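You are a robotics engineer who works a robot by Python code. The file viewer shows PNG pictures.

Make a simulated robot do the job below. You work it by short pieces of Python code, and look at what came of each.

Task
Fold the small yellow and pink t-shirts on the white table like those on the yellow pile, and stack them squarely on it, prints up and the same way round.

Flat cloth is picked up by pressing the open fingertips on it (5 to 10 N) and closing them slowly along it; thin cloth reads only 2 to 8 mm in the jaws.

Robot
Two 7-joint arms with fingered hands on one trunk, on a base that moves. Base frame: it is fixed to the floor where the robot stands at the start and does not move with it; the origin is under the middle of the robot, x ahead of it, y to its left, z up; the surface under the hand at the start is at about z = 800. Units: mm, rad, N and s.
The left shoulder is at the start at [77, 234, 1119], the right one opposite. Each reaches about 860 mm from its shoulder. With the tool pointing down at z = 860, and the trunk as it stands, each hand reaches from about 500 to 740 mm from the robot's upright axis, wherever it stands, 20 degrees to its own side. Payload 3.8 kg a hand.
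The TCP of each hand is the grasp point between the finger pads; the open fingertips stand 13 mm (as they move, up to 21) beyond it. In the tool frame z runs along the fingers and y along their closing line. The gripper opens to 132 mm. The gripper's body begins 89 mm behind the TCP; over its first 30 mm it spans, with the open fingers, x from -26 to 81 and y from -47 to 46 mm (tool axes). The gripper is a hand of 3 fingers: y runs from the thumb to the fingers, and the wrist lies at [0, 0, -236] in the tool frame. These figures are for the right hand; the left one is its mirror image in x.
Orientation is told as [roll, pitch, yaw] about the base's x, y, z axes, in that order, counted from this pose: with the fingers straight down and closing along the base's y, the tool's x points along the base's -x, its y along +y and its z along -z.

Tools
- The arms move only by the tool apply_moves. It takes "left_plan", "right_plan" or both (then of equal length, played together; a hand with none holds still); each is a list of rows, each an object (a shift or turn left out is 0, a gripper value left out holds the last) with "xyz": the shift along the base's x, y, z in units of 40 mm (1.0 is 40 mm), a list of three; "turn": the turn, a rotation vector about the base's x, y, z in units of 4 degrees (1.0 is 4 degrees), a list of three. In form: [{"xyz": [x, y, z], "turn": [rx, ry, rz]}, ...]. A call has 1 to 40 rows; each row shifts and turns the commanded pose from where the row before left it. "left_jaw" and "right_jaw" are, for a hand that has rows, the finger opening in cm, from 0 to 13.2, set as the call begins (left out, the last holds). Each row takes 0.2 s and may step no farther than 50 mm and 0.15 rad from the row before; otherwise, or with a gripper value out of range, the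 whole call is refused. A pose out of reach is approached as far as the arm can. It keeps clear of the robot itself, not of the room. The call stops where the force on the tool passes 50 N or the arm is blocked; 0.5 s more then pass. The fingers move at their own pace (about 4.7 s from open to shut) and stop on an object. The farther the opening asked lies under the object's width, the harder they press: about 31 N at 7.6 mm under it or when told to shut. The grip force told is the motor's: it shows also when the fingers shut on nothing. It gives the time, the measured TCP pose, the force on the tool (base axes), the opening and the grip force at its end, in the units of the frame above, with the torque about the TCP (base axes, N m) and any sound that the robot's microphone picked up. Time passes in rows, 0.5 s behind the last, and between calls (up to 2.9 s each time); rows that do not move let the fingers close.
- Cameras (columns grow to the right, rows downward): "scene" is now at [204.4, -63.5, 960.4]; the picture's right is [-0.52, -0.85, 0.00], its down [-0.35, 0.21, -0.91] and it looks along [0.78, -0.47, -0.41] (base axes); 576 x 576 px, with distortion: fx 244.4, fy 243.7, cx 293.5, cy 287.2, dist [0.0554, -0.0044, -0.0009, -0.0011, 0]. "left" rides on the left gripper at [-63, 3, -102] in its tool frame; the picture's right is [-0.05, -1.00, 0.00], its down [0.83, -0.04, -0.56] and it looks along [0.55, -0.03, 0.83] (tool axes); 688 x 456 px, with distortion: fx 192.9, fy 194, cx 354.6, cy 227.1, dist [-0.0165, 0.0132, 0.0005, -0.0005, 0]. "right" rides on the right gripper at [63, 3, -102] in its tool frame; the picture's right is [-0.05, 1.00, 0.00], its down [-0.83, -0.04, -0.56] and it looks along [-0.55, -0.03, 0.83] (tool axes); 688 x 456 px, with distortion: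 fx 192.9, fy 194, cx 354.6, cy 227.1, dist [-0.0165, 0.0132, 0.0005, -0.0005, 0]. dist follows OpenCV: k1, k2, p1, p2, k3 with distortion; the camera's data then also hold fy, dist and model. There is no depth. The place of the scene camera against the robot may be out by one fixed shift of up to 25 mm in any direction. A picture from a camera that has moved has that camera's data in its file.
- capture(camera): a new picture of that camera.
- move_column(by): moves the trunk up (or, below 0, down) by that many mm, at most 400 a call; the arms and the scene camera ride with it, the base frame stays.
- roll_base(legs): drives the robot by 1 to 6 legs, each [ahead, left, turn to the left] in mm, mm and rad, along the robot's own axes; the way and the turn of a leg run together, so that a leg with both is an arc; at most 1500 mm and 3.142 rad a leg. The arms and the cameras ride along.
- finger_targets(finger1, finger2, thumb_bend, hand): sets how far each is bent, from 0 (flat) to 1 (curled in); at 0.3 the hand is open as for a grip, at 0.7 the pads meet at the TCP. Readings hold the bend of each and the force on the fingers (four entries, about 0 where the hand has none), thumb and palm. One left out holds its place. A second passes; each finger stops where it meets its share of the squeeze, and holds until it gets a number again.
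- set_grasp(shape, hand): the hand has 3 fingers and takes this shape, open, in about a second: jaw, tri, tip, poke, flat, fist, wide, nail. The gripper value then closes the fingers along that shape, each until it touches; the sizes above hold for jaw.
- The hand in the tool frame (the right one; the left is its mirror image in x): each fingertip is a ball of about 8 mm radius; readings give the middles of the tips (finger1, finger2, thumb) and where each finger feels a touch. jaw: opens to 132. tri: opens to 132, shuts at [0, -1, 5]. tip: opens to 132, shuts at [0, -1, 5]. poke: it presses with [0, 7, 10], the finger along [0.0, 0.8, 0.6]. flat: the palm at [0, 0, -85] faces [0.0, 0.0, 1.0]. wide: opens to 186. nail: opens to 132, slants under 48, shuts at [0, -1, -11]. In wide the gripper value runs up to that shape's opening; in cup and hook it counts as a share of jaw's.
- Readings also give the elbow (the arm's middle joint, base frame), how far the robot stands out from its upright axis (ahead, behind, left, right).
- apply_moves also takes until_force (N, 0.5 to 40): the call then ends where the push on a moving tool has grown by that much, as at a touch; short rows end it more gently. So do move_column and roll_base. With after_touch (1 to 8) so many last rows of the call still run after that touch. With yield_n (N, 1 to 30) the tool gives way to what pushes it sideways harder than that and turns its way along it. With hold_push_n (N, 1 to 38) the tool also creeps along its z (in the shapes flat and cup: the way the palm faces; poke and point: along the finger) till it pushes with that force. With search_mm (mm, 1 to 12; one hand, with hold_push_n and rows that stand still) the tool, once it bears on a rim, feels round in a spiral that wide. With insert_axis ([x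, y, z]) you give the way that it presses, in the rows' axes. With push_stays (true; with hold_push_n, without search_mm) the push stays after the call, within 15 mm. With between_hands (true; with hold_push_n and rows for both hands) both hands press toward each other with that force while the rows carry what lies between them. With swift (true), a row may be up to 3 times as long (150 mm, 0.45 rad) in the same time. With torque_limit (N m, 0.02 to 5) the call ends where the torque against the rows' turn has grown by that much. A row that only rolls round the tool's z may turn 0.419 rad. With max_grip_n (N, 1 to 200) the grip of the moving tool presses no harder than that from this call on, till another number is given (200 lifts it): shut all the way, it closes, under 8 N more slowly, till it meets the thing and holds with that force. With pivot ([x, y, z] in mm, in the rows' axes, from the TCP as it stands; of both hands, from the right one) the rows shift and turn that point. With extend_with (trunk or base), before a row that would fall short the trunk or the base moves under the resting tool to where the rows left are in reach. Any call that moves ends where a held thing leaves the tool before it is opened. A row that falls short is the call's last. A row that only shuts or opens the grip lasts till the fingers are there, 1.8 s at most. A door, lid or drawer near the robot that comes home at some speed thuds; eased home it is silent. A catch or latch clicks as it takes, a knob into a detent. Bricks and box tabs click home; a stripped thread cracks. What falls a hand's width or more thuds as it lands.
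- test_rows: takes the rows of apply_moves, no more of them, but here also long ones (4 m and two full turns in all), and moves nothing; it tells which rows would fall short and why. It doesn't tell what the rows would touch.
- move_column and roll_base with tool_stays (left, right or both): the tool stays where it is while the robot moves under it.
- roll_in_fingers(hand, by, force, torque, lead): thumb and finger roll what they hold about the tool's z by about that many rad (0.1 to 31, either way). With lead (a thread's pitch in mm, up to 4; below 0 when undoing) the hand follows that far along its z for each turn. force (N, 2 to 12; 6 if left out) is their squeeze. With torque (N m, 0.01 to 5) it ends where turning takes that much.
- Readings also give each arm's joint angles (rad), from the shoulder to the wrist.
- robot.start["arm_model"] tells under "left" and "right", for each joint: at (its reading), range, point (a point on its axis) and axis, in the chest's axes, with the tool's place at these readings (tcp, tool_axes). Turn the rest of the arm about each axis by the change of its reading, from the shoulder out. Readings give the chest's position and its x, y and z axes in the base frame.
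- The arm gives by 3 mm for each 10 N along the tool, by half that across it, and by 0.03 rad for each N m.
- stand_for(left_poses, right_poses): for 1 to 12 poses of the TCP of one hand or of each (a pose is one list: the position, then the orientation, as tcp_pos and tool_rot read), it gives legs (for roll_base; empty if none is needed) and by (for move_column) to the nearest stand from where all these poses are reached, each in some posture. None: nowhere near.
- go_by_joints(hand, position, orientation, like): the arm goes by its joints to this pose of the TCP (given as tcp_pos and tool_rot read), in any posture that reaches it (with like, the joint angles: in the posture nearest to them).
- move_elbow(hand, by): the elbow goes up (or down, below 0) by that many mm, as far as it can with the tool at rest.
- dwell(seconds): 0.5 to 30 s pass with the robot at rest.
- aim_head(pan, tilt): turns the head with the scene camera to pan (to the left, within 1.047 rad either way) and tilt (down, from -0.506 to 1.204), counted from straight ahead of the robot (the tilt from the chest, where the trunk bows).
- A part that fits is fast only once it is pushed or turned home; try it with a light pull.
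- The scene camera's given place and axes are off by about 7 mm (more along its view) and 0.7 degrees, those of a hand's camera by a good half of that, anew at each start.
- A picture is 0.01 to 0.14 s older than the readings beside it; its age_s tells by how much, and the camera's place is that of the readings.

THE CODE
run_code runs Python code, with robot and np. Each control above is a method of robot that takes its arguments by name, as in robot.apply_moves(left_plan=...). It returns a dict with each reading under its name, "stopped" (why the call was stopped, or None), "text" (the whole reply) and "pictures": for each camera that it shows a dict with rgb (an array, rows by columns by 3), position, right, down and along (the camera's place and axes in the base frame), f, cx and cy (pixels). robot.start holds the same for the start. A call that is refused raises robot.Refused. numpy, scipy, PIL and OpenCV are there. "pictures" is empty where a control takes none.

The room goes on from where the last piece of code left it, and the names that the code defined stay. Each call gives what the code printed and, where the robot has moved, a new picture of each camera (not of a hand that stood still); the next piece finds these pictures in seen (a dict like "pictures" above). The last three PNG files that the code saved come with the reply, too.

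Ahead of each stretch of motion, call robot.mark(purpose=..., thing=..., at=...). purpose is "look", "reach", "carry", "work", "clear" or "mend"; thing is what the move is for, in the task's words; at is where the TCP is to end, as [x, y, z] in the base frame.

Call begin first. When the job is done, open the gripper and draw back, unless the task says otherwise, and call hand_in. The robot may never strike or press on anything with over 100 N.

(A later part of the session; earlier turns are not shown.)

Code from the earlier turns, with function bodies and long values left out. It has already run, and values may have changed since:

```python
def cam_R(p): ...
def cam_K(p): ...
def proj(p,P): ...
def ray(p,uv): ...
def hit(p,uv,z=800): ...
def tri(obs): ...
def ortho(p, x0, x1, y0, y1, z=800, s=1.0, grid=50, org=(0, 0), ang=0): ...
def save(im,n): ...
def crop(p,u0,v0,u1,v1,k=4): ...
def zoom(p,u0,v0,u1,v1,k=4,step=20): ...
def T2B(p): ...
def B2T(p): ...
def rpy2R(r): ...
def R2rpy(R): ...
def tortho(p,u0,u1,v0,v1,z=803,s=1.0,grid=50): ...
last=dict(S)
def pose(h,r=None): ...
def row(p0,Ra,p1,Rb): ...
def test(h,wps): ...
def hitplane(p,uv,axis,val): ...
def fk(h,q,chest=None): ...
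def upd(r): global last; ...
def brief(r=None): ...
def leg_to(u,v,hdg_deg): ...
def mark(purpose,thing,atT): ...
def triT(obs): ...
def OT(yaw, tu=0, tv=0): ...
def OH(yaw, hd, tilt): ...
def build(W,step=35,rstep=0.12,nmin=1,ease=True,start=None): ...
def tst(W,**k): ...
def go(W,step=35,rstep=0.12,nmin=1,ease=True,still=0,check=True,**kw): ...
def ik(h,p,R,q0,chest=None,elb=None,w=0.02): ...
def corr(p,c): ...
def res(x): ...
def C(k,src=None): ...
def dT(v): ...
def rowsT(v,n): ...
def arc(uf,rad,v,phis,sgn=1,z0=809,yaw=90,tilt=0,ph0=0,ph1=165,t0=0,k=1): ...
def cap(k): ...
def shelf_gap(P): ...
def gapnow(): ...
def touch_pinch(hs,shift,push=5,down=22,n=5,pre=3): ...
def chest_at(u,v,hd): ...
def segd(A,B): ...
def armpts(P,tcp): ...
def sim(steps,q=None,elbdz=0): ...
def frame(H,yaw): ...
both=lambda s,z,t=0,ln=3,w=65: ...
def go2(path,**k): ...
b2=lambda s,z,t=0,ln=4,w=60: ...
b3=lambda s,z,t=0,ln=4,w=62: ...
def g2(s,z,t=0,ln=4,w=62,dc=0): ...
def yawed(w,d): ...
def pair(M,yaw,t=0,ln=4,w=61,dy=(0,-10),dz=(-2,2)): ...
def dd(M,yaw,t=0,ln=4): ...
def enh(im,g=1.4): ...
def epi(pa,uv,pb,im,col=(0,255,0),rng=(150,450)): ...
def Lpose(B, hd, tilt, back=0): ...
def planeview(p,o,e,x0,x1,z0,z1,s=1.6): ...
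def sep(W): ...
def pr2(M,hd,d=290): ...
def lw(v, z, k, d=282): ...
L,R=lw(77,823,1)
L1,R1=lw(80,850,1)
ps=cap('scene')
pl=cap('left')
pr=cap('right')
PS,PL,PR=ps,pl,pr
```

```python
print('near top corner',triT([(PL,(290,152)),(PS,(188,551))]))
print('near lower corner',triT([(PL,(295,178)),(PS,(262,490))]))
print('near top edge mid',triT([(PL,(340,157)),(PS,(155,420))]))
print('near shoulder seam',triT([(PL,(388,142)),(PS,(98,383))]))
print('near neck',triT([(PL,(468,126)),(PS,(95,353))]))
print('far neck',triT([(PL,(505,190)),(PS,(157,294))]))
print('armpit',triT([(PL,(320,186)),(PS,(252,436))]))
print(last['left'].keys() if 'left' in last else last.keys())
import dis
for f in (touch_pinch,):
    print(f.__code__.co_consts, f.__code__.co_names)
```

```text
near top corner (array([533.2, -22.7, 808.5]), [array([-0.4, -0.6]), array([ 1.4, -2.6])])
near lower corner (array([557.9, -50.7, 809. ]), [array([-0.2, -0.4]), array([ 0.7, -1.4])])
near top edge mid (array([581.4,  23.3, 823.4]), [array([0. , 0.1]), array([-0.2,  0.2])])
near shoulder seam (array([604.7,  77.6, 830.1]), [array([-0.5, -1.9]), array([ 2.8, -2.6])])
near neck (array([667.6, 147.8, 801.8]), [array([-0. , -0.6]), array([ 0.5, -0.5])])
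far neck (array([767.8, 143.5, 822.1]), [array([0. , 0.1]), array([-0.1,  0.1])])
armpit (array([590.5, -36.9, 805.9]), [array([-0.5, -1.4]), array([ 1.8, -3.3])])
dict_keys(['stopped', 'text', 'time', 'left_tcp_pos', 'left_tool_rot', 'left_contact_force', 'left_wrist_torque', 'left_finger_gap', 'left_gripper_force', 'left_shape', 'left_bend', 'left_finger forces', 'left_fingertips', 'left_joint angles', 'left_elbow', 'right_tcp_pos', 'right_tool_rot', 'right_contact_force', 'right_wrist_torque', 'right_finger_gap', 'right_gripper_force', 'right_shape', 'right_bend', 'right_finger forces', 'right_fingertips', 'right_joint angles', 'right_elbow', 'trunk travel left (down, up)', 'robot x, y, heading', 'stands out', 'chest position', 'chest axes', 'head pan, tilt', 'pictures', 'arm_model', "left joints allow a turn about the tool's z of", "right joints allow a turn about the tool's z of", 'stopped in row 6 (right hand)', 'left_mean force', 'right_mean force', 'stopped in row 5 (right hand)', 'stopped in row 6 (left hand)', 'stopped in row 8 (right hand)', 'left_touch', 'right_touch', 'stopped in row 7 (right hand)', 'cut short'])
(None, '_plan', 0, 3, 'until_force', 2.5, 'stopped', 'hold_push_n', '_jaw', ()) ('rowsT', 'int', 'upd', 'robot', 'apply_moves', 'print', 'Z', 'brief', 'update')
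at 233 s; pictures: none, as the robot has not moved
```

```python
O_=np.array([746.5,-23.5]); A_=np.array([-0.085,0.9964]); N_=np.array([0.9964,0.085])
def SP(s,c,z): 
    p=O_+s*A_+c*N_; return [p[0],p[1],z]
def SC(p):
    d=np.array(p[:2])-O_; return np.array([d@A_,d@N_])
for b in [(242,-112,9.1),(275,-120,4),(286,-128,0)]:
    print('BASE',b)
    steps=[(b,([700,30,930],OT(100,5,0)),([885,-120,940],OT(105,12,0))),
           (b,([860,28,870],OT(68,0,0)),([895,-240,870],OT(95,10,0))),
           (b,([860,28,818],OT(68,0,0)),([895,-240,816],OT(95,5,0))),
           (b,([860,60,950],OT(60,15,0)),([870,-240,870],OT(95,15,0))),
           (b,([760,55,930],OT(50,25,0)),([830,-245,865],OT(95,30,0))),
           (b,([690,40,835],OT(45,35,0)),([790,-248,828],OT(95,40,0)))]
    sim(steps,elbdz=-90)
```

```text
BASE (242, -112, 9.1)
(242, -112, 9.1)
   left [700  30 930] e=0,0.00 q=[ 1.6  0.7 -0.8  1.9 -1.8  1.9  1.4] elb=[ 562.  281. 1052.] shelf=145
   right [ 885 -120  940] e=0,0.00 q=[ 1.6  0.6 -0.7  1.3  1.  -1.9 -2.4] elb=[ 673. -343. 1055.]  arms=217
(242, -112, 9.1)
   left [860  28 870] e=0,0.00 q=[ 1.6  0.2 -0.3  0.8 -2.6  1.9  0. ] elb=[ 591.  128. 1023.] shelf=131
   right [ 895 -240  870] e=0,0.00 q=[ 1.4  0.8 -0.6  1.4  1.1 -1.8 -2.4] elb=[ 647. -440. 1021.]  arms=268
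(242, -112, 9.1)
   left [860  28 818] e=0,0.00 q=[ 1.6  0.2 -0.3  0.8 -2.6  1.9 -0. ] elb=[582. 122. 997.] shelf=151
   right [ 895 -240  816] e=0,0.00 q=[ 1.4  0.8 -0.6  1.3  1.  -1.8 -2.5] elb=[ 644. -422.  995.]  arms=268
(242, -112, 9.1)
   left [860  60 950] e=0,0.00 q=[ 1.7  0.6 -0.7  1.3 -2.1  1.8  0.2] elb=[ 584.  230. 1058.] shelf=84
   right [ 870 -240  870] e=0,0.00 q=[ 1.4  0.9 -0.7  1.6  1.1 -1.7 -2.3] elb=[ 634. -469. 1018.]  arms=300
(242, -112, 9.1)
   left [760  55 930] e=0,0.00 q=[ 1.5  0.8 -0.8  2.  -2.1  1.8  0.4] elb=[ 542.  310. 1041.] shelf=152
   right [ 830 -245  865] e=0,0.00 q=[ 1.2  1.  -0.7  2.   0.8 -1.6 -2. ] elb=[ 601. -515. 1004.]  arms=300
(242, -112, 9.1)
   left [690  40 835] e=0,0.00 q=[ 1.3  0.8 -1.   2.3 -2.5  1.7  0.6] elb=[503. 331. 984.] shelf=251
   right [ 790 -248  828] e=0,0.00 q=[ 1.   1.1 -0.8  2.3  0.5 -1.6 -1.9] elb=[ 569. -537.  974.]  arms=294
BASE (275, -120, 4)
(275, -120, 4)
   left [700  30 930] e=0,0.00 q=[ 1.5  0.9 -0.7  2.1 -1.7  1.9  1.5] elb=[ 601.  295. 1052.] shelf=126
   right [ 885 -120  940] e=0,0.00 q=[ 1.7  0.5 -0.7  1.3  1.  -1.9 -2.4] elb=[ 686. -352. 1055.]  arms=217
(275, -120, 4)
   left [860  28 870] e=0,0.00 q=[ 1.6  0.6 -0.7  1.3 -2.   1.9  0.4] elb=[ 634.  205. 1023.] shelf=89
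   right [ 895 -240  870] e=0,0.00 q=[ 1.5  0.8 -0.7  1.5  1.1 -1.8 -2.3] elb=[ 661. -453. 1021.]  arms=268
(275, -120, 4)
   left [860  28 818] e=0,0.00 q=[ 1.5  0.6 -0.7  1.2 -2.1  1.8  0.3] elb=[625. 204. 997.] shelf=116
   right [ 895 -240  816] e=0,0.00 q=[ 1.4  0.7 -0.7  1.3  1.  -1.8 -2.4] elb=[ 657. -438.  995.]  arms=268
(275, -120, 4)
   left [860  60 950] e=0,0.00 q=[ 1.6  0.8 -0.7  1.6 -2.   1.9  0.4] elb=[ 619.  267. 1058.] shelf=62
   right [ 870 -240  870] e=0,0.00 q=[ 1.4  0.8 -0.7  1.7  1.1 -1.7 -2.2] elb=[ 649. -480. 1018.]  arms=300
(275, -120, 4)
   left [760  55 930] e=0,0.00 q=[ 1.4  1.  -0.7  2.2 -2.   1.8  0.6] elb=[ 577.  323. 1041.] shelf=139
   right [ 830 -245  865] e=0,0.00 q=[ 1.3  0.9 -0.8  2.1  0.8 -1.7 -2. ] elb=[ 621. -522. 1004.]  arms=300
(275, -120, 4)
   left [690  40 835] e=0,0.00 q=[ 1.2  1.  -1.   2.5 -2.6  1.8  0.7] elb=[543. 335. 984.] shelf=236
   right [ 790 -248  828] e=0,0.00 q=[ 1.1  1.  -0.9  2.3  0.5 -1.6 -1.8] elb=[ 592. -541.  974.]  arms=294
BASE (286, -128, 0)
(286, -128, 0)
   left [700  30 930] e=0,0.00 q=[ 1.4  1.  -0.7  2.2 -1.6  1.9  1.6] elb=[ 617.  300. 1052.] shelf=118
   right [ 885 -120  940] e=0,0.00 q=[ 1.7  0.4 -0.7  1.3  0.9 -1.9 -2.4] elb=[ 681. -348. 1055.]  arms=217
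(286, -128, 0)
   left [860  28 870] e=0,0.00 q=[ 1.5  0.7 -0.7  1.4 -1.9  1.9  0.5] elb=[ 651.  225. 1023.] shelf=77
   right [ 895 -240  870] e=0,0.00 q=[ 1.5  0.7 -0.7  1.4  1.  -1.8 -2.3] elb=[ 660. -453. 1021.]  arms=268
(286, -128, 0)
   left [860  28 818] e=0,0.00 q=[ 1.4  0.7 -0.7  1.4 -2.   1.8  0.4] elb=[642. 224. 997.] shelf=107
   right [ 895 -240  816] e=0,0.00 q=[ 1.5  0.6 -0.7  1.3  1.  -1.8 -2.4] elb=[ 656. -436.  995.]  arms=268
(286, -128, 0)
   left [860  60 950] e=0,0.00 q=[ 1.5  0.9 -0.7  1.7 -1.9  1.9  0.4] elb=[ 633.  278. 1058.] shelf=53
   right [ 870 -240  870] e=0,0.00 q=[ 1.5  0.7 -0.8  1.6  1.  -1.7 -2.2] elb=[ 650. -480. 1018.]  arms=300
(286, -128, 0)
   left [760  55 930] e=0,0.00 q=[ 1.3  1.1 -0.6  2.3 -2.   1.8  0.6] elb=[ 591.  327. 1041.] shelf=134
   right [ 830 -245  865] e=0,0.00 q=[ 1.4  0.9 -0.9  2.   0.8 -1.7 -2. ] elb=[ 624. -523. 1004.]  arms=300
(286, -128, 0)
   left [690  40 835] e=18,0.03 q=[ 0.9  0.8 -0.7  2.5 -2.7  1.9  0.5] elb=[532. 303. 910.] shelf=245
   right [ 790 -248  828] e=0,0.00 q=[ 1.2  0.9 -1.   2.3  0.5 -1.7 -1.8] elb=[ 597. -542.  974.]  arms=285
at 233 s; pictures: none, as the robot has not moved
```

```python
mark('reach','pink t-shirt far sleeve and far hem corner',[860,28,818])
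r=go({'left':[([715,25,925],OT(92,3,0))],'right':[([888,-215,915],OT(100,8,0))]},step=35)
print(gapnow())
r=upd(robot.move_elbow(hand='left',by=-120)); brief(); print(gapnow())
ps=cap('scene'); pl=cap('left'); pr=cap('right')
save(tortho(ps,430,1040,-400,200,s=1.6),'s.png'); save(tortho(pl,430,1040,-400,200,s=1.6),'l.png'); save(tortho(pr,430,1040,-400,200,s=1.6),'r.png')
```

```text
t 235.1 stopped None
left T [715.2  24.6 925. ] rpyT [-2.7  0.1 92. ] F [ 0.6 -0.2 -0.1] gap 32.2 grip 0.1 elb [ 557.  280. 1211.] q [ 2.2  0.9 -1.6  1.8 -1.4  1.4  1.2]
right T [ 887.3 -214.6  914.6] rpyT [-7.7  1.3 99.7] F [ 0.2  0.2 -0.1] gap 31.6 grip 0.0 elb [ 658. -440. 1129.] q [ 1.8  1.  -1.2  1.4  1.5 -1.6 -2.4]
base T [ 242. -112.] hdgT 9.1
137
t 236.6 stopped None
left T [715.   24.7 925.1] rpyT [-2.7  0.2 92. ] F [ 0.5 -0.1 -0.1] gap 32.2 grip 0.0 elb [ 569.  284. 1098.] q [ 1.8  0.8 -1.   1.8 -1.6  1.8  1.2]
right T [ 887.2 -214.6  914.9] rpyT [-7.7  1.4 99.7] F [ 0.2  0.1 -0.4] gap 31.6 grip 0.0 elb [ 659. -439. 1129.] q [ 1.8  1.  -1.2  1.4  1.5 -1.6 -2.4]
base T [ 242. -112.] hdgT 9.1
131
at 237 s; pictures: scene, right, left, s.png, l.png, r.png
```

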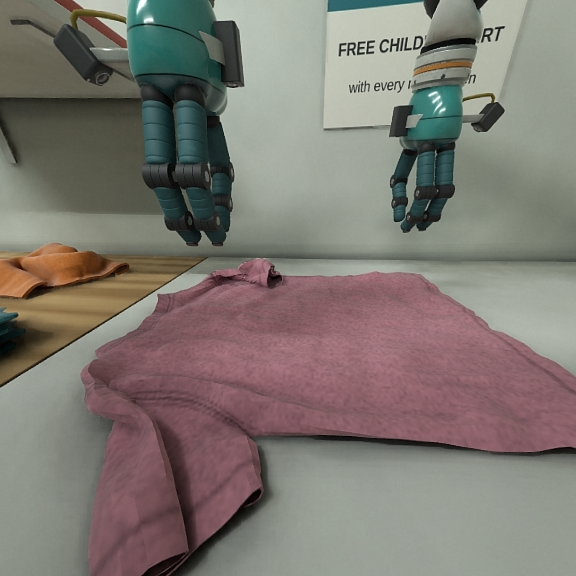

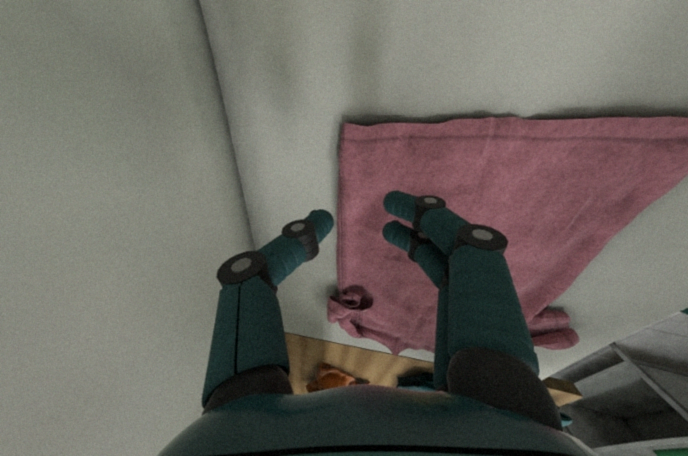

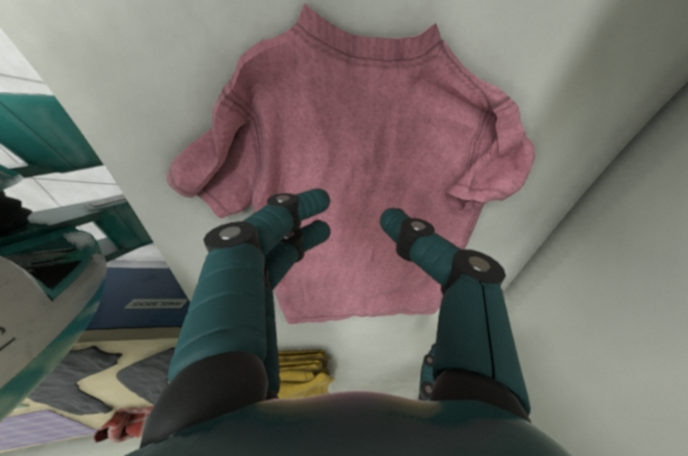

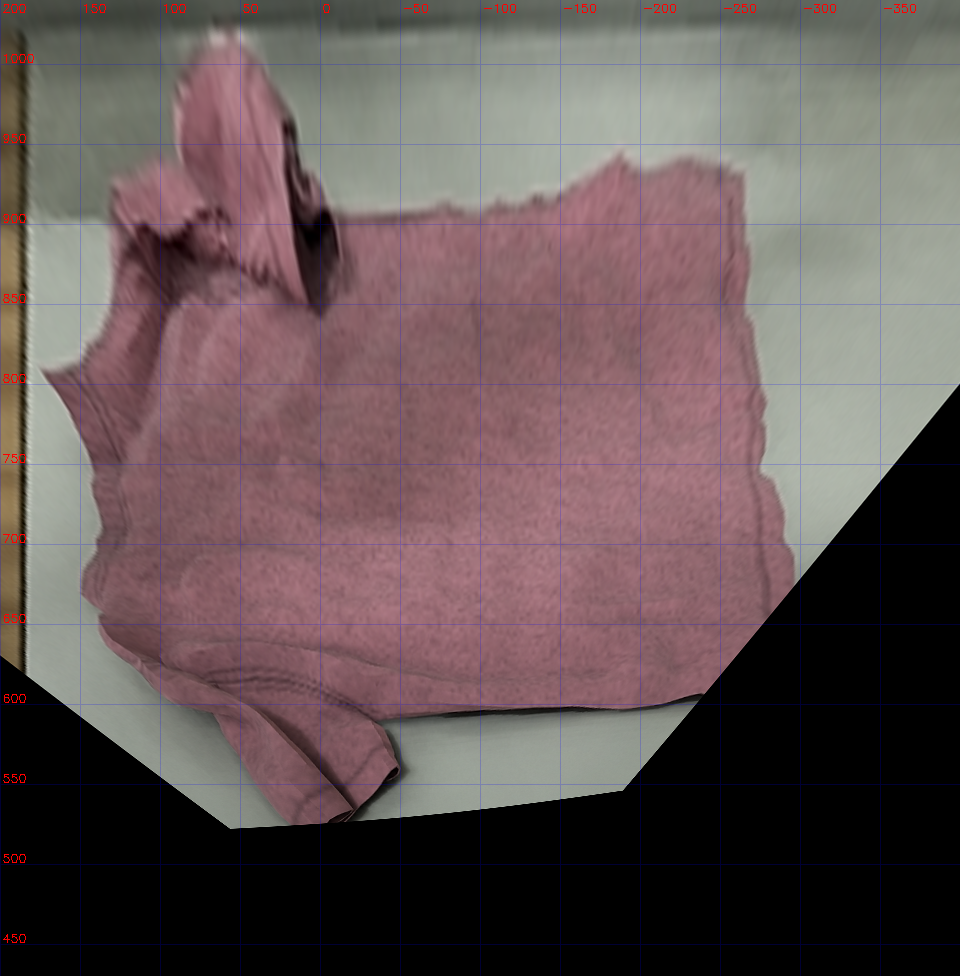

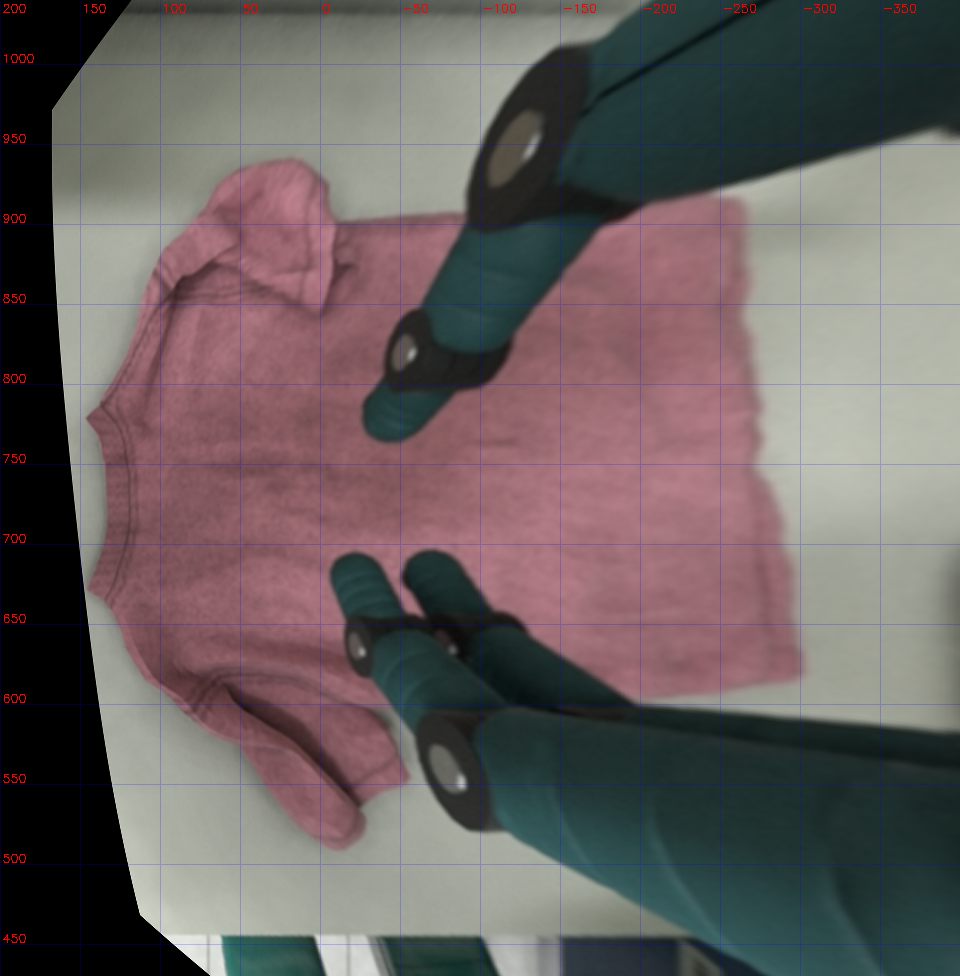

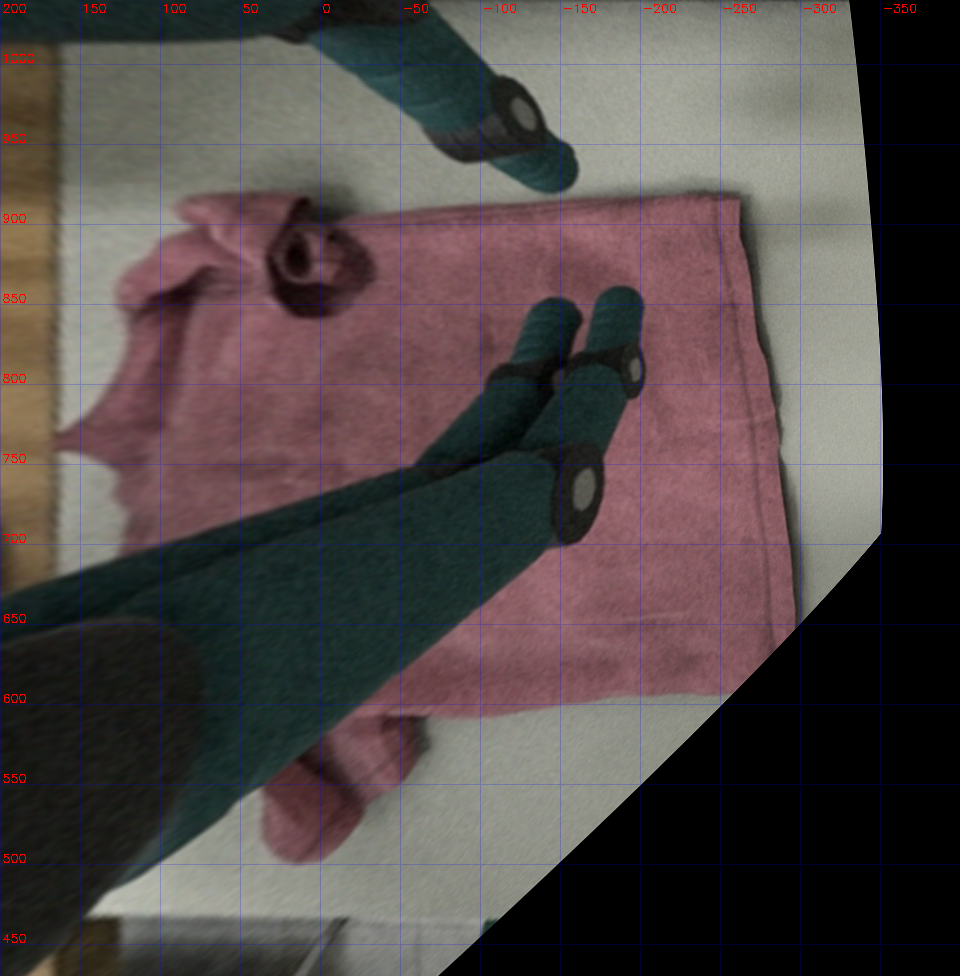

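```python
PS2,PL2,PR2=ps,pl,pr
save(enh(zoom(pl,425,60,545,215,k=8,step=10)),'l.png'); save(enh(zoom(pr,315,275,415,365,k=10,step=10)),'r.png')
```

```text
at 237 s; pictures: l.png, r.png
```

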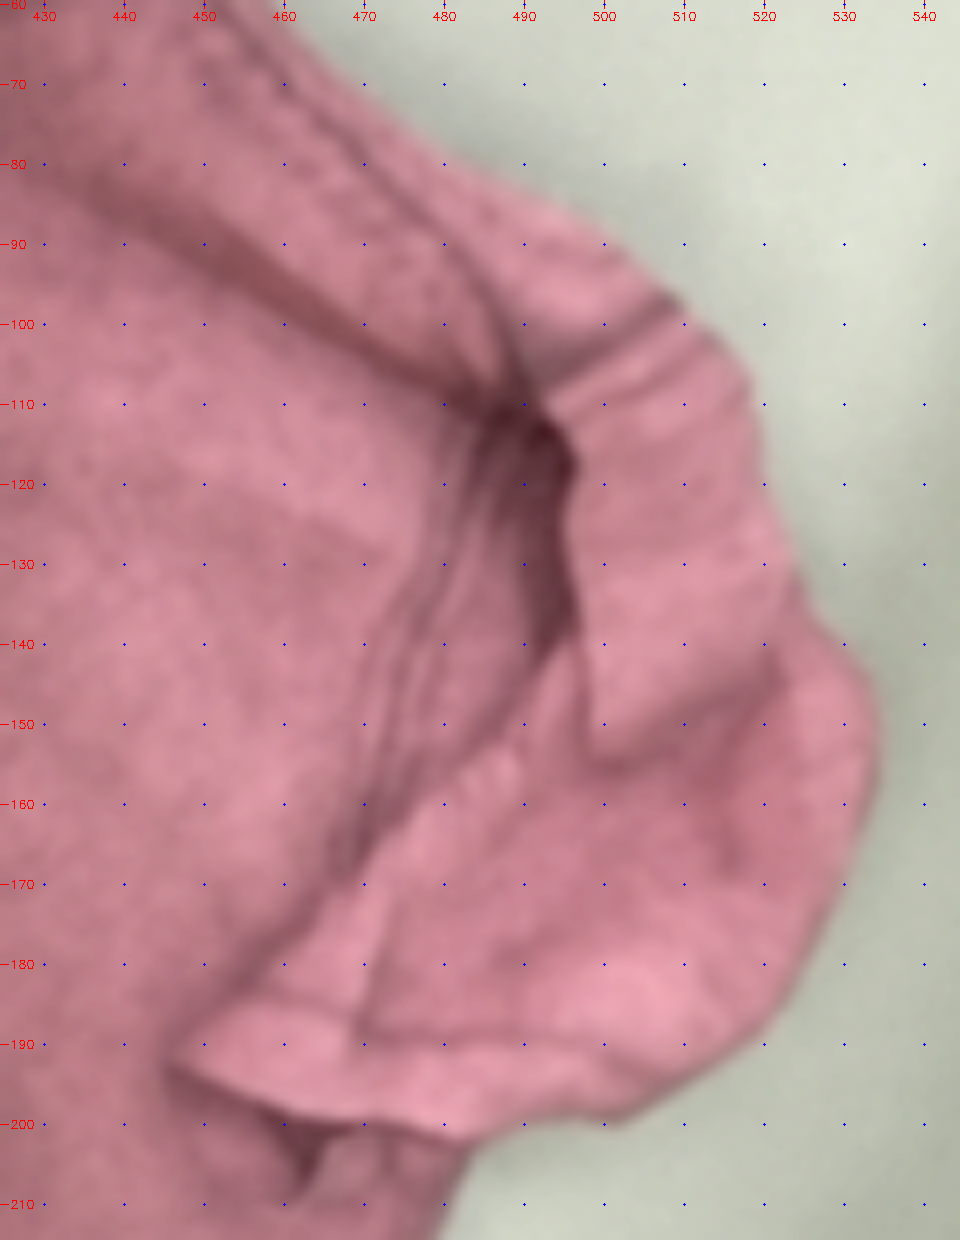

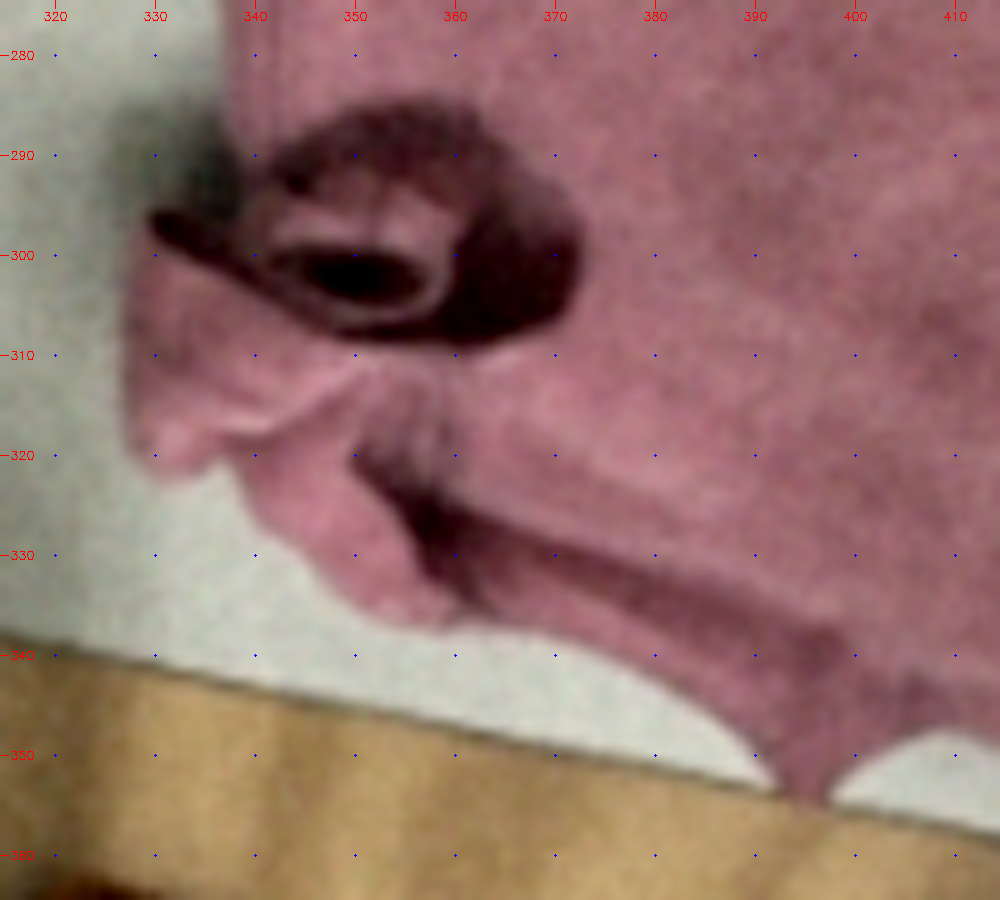

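```python
r=go({'left':[([830,27,880],OT(74,0,0)),([862,25,856],OT(68,0,0))],'right':[([893,-238,860],OT(95,4,0)),([894.5,-241,836],OT(94,2,0))]},step=30,right_jaw=2.6)
print(gapnow())
ps=cap('scene'); pl=cap('left'); pr=cap('right')
def tipsT(h):
    return last[h+'_fingertips']
print(tipsT('left'),tipsT('right'))
save(tortho(pl,780,960,-60,140,s=4.5,z=812,grid=20),'l.png'); save(tortho(pr,820,980,-320,-160,s=5,grid=20),'r.png'); save(zoom(ps,150,200,470,330,k=4,step=20),'s.png')
```

```text
t 238.6 stopped None
left T [862.5  25.2 855.5] rpyT [-0.2 -0.1 68. ] F [ 0.5 -0.  -0.5] gap 32.2 grip 0.0 elb [ 602.  174. 1090.] q [ 1.9  0.4 -1.2  0.8 -1.7  1.6  0.2]
right T [ 894.8 -241.   835.9] rpyT [-1.8  0.1 94.3] F [-0.1 -0.1 -0.3] gap 25.6 grip 0.0 elb [ 660. -435. 1092.] q [ 1.7  0.9 -1.2  1.2  1.5 -1.5 -2.4]
base T [ 242. -112.] hdgT 9.1
100
[[-11.8, 23.7, 5.3], [11.0, 23.3, 4.2], [-0.3, -25.1, 4.2]] [[12.2, 20.8, 4.4], [-11.5, 20.6, 4.3], [-0.4, -22.4, 3.8]]
at 239 s; pictures: scene, right, left, l.png, r.png, s.png
```

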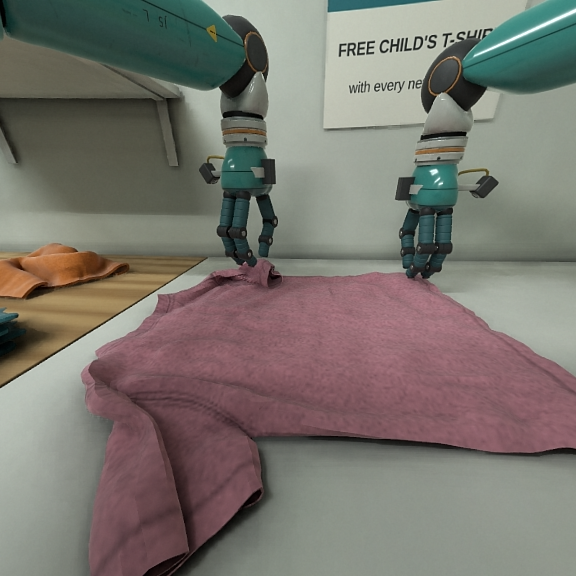

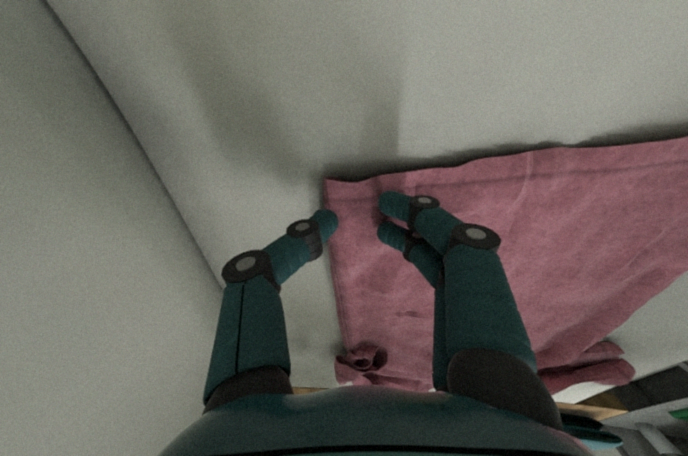

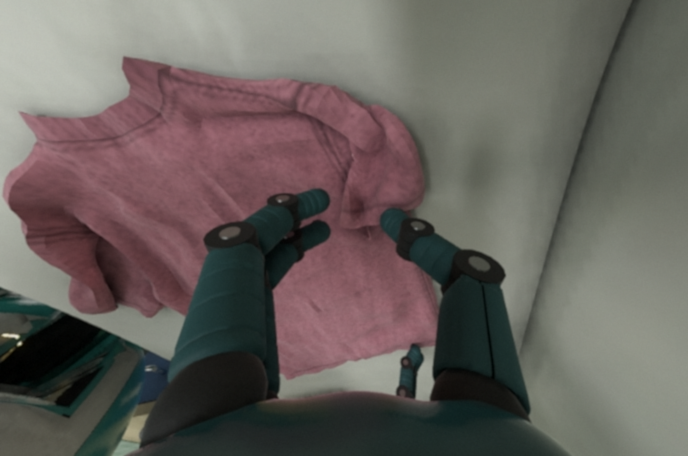

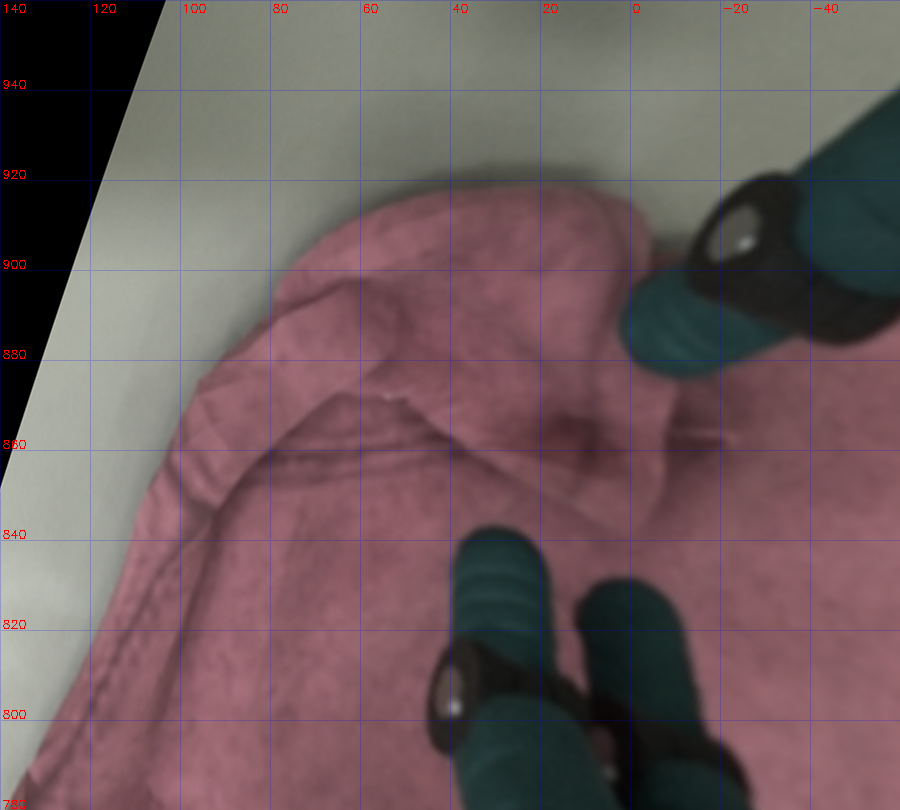

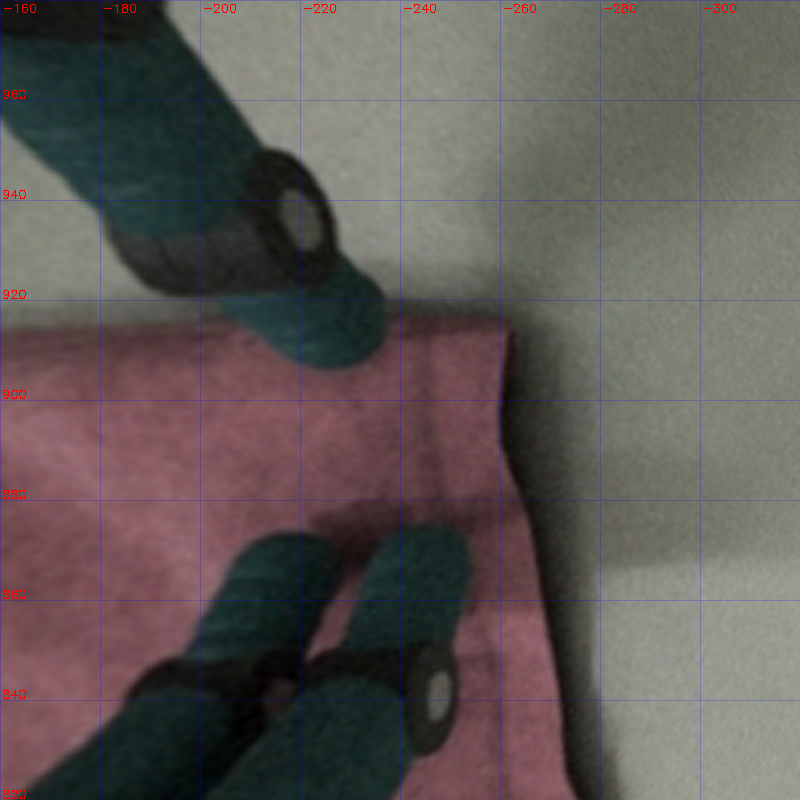

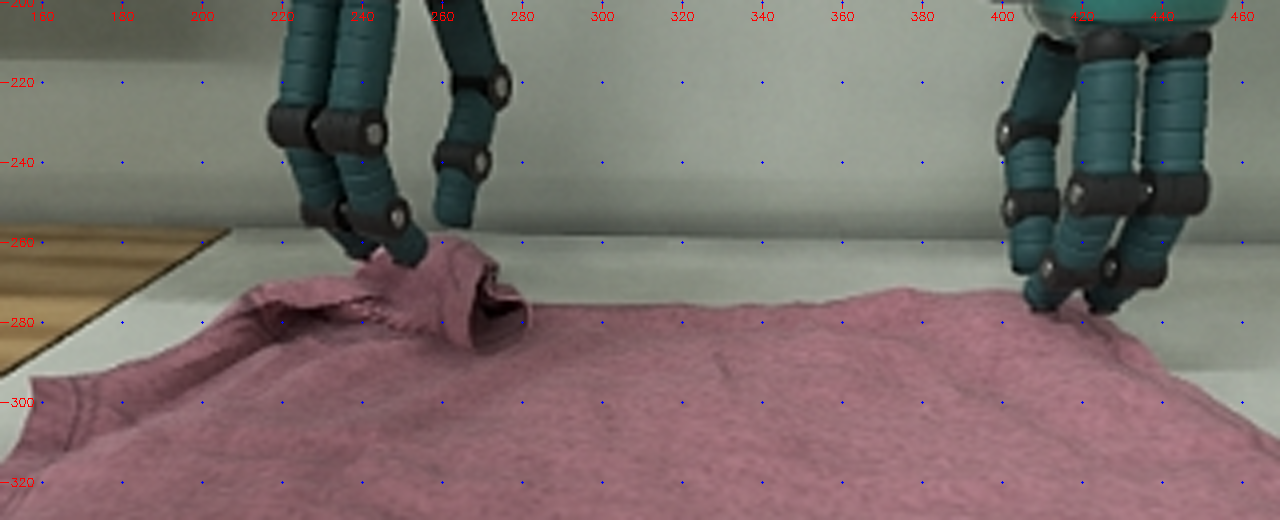

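```python
r=go({'left':[([860,22,830],OT(66,0,0))],'right':[([892,-241,826],OT(94,1,0))]},step=30)
r=touch_pinch(['left'],{'left':[16.5,-7.3,0]},push=3,down=22)
r=touch_pinch(['right'],{'right':[-16,-1.2,0]},push=6,down=18)
print(tipsT('left'),tipsT('right'))
ps=cap('scene'); pl=cap('left'); pr=cap('right')
save(enh(crop(pl,250,110,480,290,k=5)),'l.png'); save(enh(crop(pr,250,130,480,300,k=5)),'r.png'); save(zoom(ps,150,200,470,330,k=4,step=20),'s.png')
```

```text
t 239.3 stopped None
left T [860.4  21.7 831.1] rpyT [-0.3 -0.2 65.9] F [ 0.8 -0.1  0.2] gap 32.2 grip 0.0 elb [ 601.  172. 1077.] q [ 1.8  0.4 -1.2  0.8 -1.7  1.6  0.2]
right T [ 892.2 -241.7  826.4] rpyT [-1.4  0.1 93.7] F [-0.6  0.2  0.1] gap 25.6 grip 0.1 elb [ 660. -435. 1087.] q [ 1.7  0.9 -1.2  1.2  1.5 -1.5 -2.4]
base T [ 242. -112.] hdgT 9.1
stopped in row 7 (left hand): the force on the tool changed by as much as was asked; the commanded pose now lies on the row's line, as far along as the tool got
t 242.3 stopped None
left T [860.1  21.9 813.8] rpyT [-0.4 -0.1 66. ] F [0.3 0.  2.5] gap 32.4 grip 0.1 elb [ 600.  171. 1069.] q [ 1.8  0.4 -1.2  0.8 -1.7  1.5  0.2]
right T [ 892.  -241.8  826.7] rpyT [-1.4  0.1 93.7] F [-0.2  0.  -0.1] gap 25.6 grip 0.0 elb [ 660. -435. 1087.] q [ 1.7  0.9 -1.2  1.2  1.5 -1.5 -2.4]
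base T [ 242. -112.] hdgT 9.1
t 244.4 stopped None
left T [877.4  13.8 814.4] rpyT [-0.4 -0.2 65.9] F [ 1.2 -0.2  2.5] gap 0.0 grip 31.0 elb [ 602.  133. 1073.] q [ 1.9  0.3 -1.2  0.6 -1.7  1.5  0.1]
right T [ 892.  -241.8  826.5] rpyT [-1.4  0.1 93.7] F [-0.1  0.1 -0.3] gap 25.6 grip 0.2 elb [ 660. -435. 1087.] q [ 1.7  0.9 -1.2  1.2  1.5 -1.5 -2.4]
base T [ 242. -112.] hdgT 9.1
stopped in row 5 (right hand): the force on the tool changed by as much as was asked; the commanded pose now lies on the row's line, as far along as the tool got
t 247.0 stopped None
left T [876.8  14.1 814.8] rpyT [-0.3 -0.1 65.9] F [ 1.  -0.2  1.1] gap 0.0 grip 30.3 elb [ 602.  133. 1074.] q [ 1.9  0.3 -1.2  0.6 -1.7  1.5  0.1]
right T [ 892.1 -241.8  815.7] rpyT [-1.3  0.  93.7] F [-0.3 -0.4  6.4] gap 25.9 grip 0.0 elb [ 659. -433. 1081.] q [ 1.7  0.9 -1.2  1.2  1.5 -1.5 -2.4]
base T [ 242. -112.] hdgT 9.1
t 249.1 stopped None
left T [876.9  14.  814.7] rpyT [-0.3 -0.1 65.9] F [ 0.9 -0.   1.2] gap 0.0 grip 31.0 elb [ 603.  134. 1074.] q [ 1.9  0.3 -1.2  0.6 -1.7  1.5  0.1]
right T [ 877.  -242.7  815.5] rpyT [-1.6  0.  93.8] F [0.3 0.6 5.5] gap 0.0 grip 31.1 elb [ 654. -447. 1082.] q [ 1.6  1.  -1.2  1.3  1.5 -1.5 -2.4]
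base T [ 242. -112.] hdgT 9.1
[[-11.5, 5.6, 6.0], [11.7, 3.5, 5.6], [-0.3, -6.5, 5.0]] [[12.4, 3.6, 5.2], [-12.1, 3.6, 5.4], [-0.4, -8.2, 4.3]]
at 249 s; pictures: scene, right, left, l.png, r.png, s.png
```

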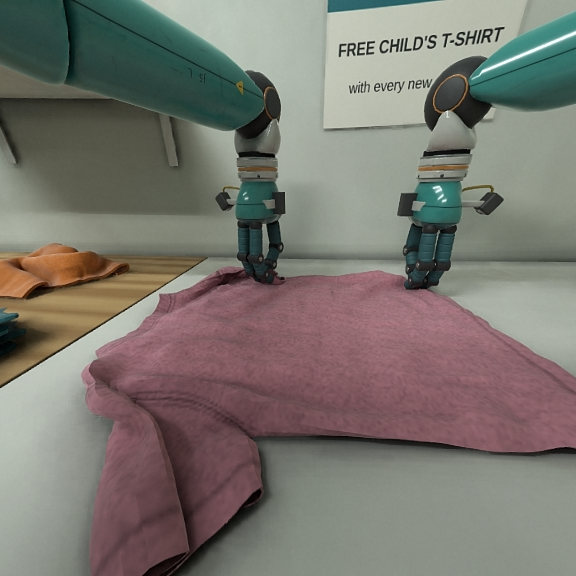

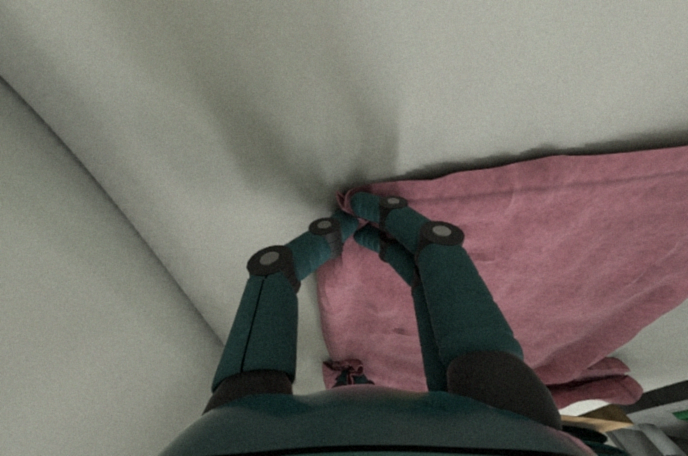

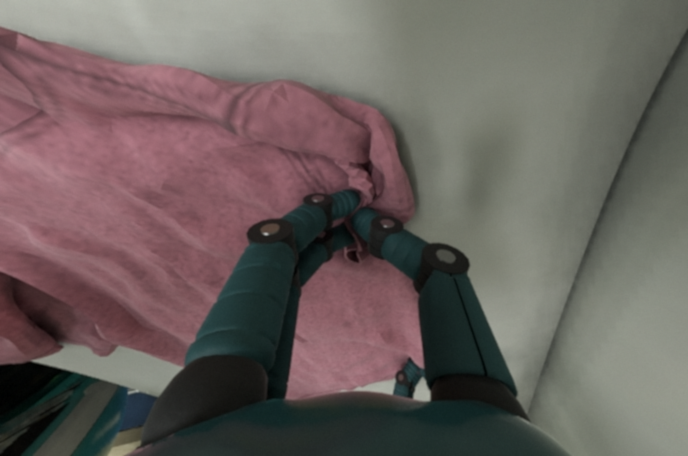

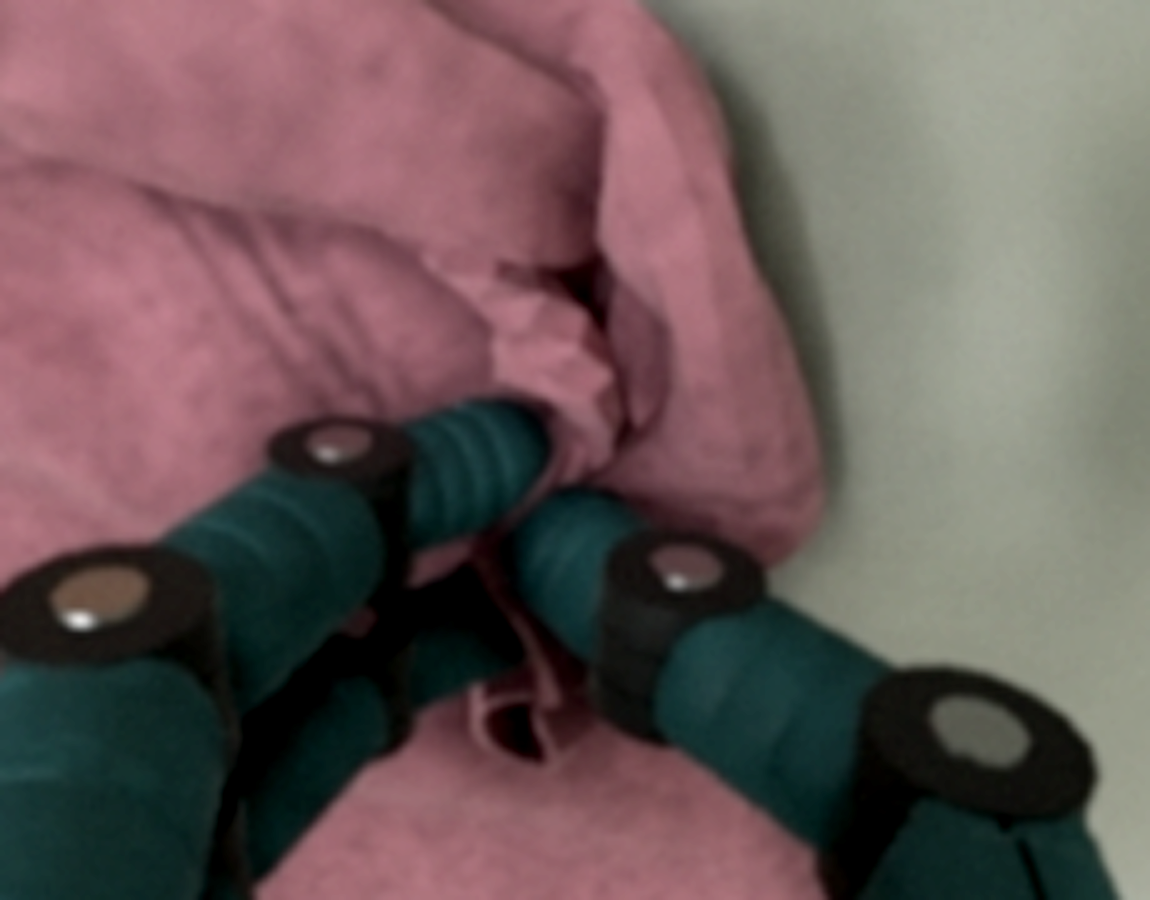

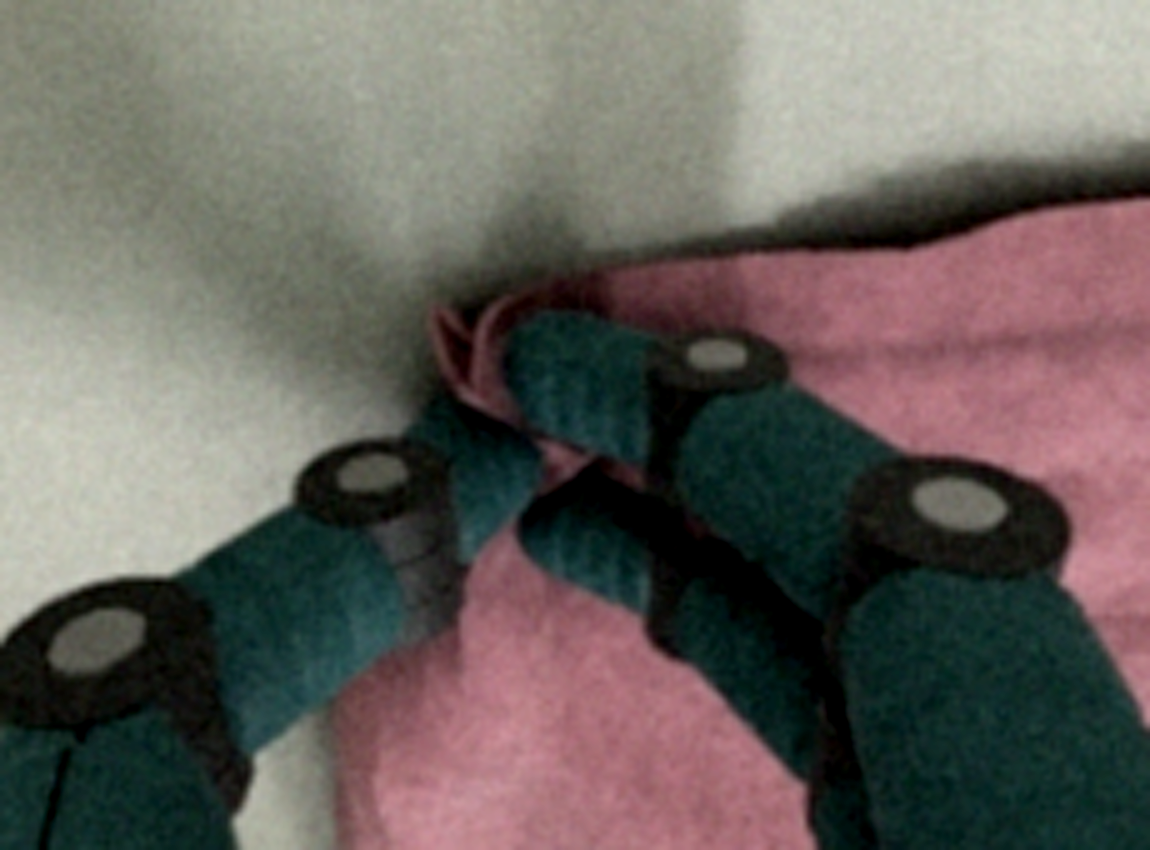

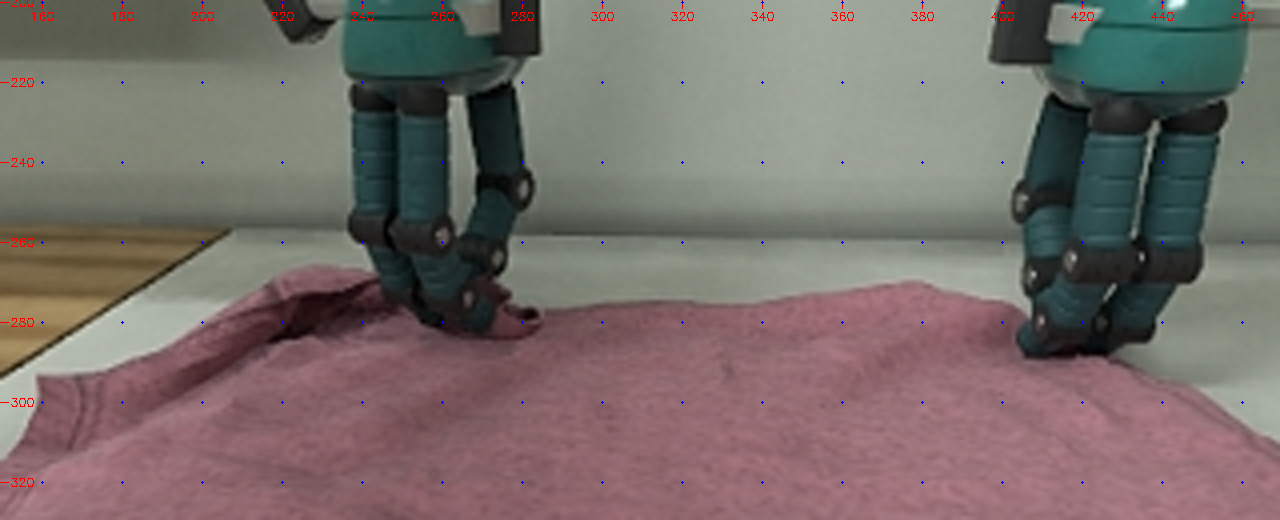

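```python
mark('work','pink t-shirt far side fold',SP(72,-33,835))
r=go({'left':[([879,20,840],OT(68,6,0)),([895,48,872],OT(76,16,0))],'right':[([877,-243,824],OT(94,4,0)),([876,-243,832],OT(94,8,0))]},step=20)
print(gapnow())
ps=cap('scene'); pl=cap('left'); pr=cap('right')
print(tipsT('left'),tipsT('right'))
save(enh(crop(pl,100,40,500,340,k=3)),'l.png'); save(enh(crop(pr,280,300,450,400,k=6)),'r.png'); save(zoom(ps,130,190,470,330,k=4,step=20),'s.png')
```

```text
t 250.7 stopped None
left T [894.9  47.5 871.3] rpyT [-15.6  -3.9  76.4] F [ 0.3 -0.5 -0.6] gap 0.0 grip 31.3 elb [ 591.  228. 1093.] q [ 1.8  0.6 -1.2  1.1 -1.9  1.4  0.5]
right T [ 875.7 -243.5  829.2] rpyT [-7.5  0.6 93.8] F [-0.1  0.2 -0.4] gap 0.0 grip 30.9 elb [ 647. -466. 1090.] q [ 1.6  1.  -1.2  1.5  1.4 -1.4 -2.2]
base T [ 242. -112.] hdgT 9.1
79
[[-11.5, 5.6, 6.0], [11.7, 3.5, 5.6], [-0.3, -6.5, 5.0]] [[12.4, 3.6, 5.2], [-11.9, 3.2, 5.2], [0.3, -7.9, 3.6]]
at 251 s; pictures: scene, right, left, l.png, r.png, s.png
```

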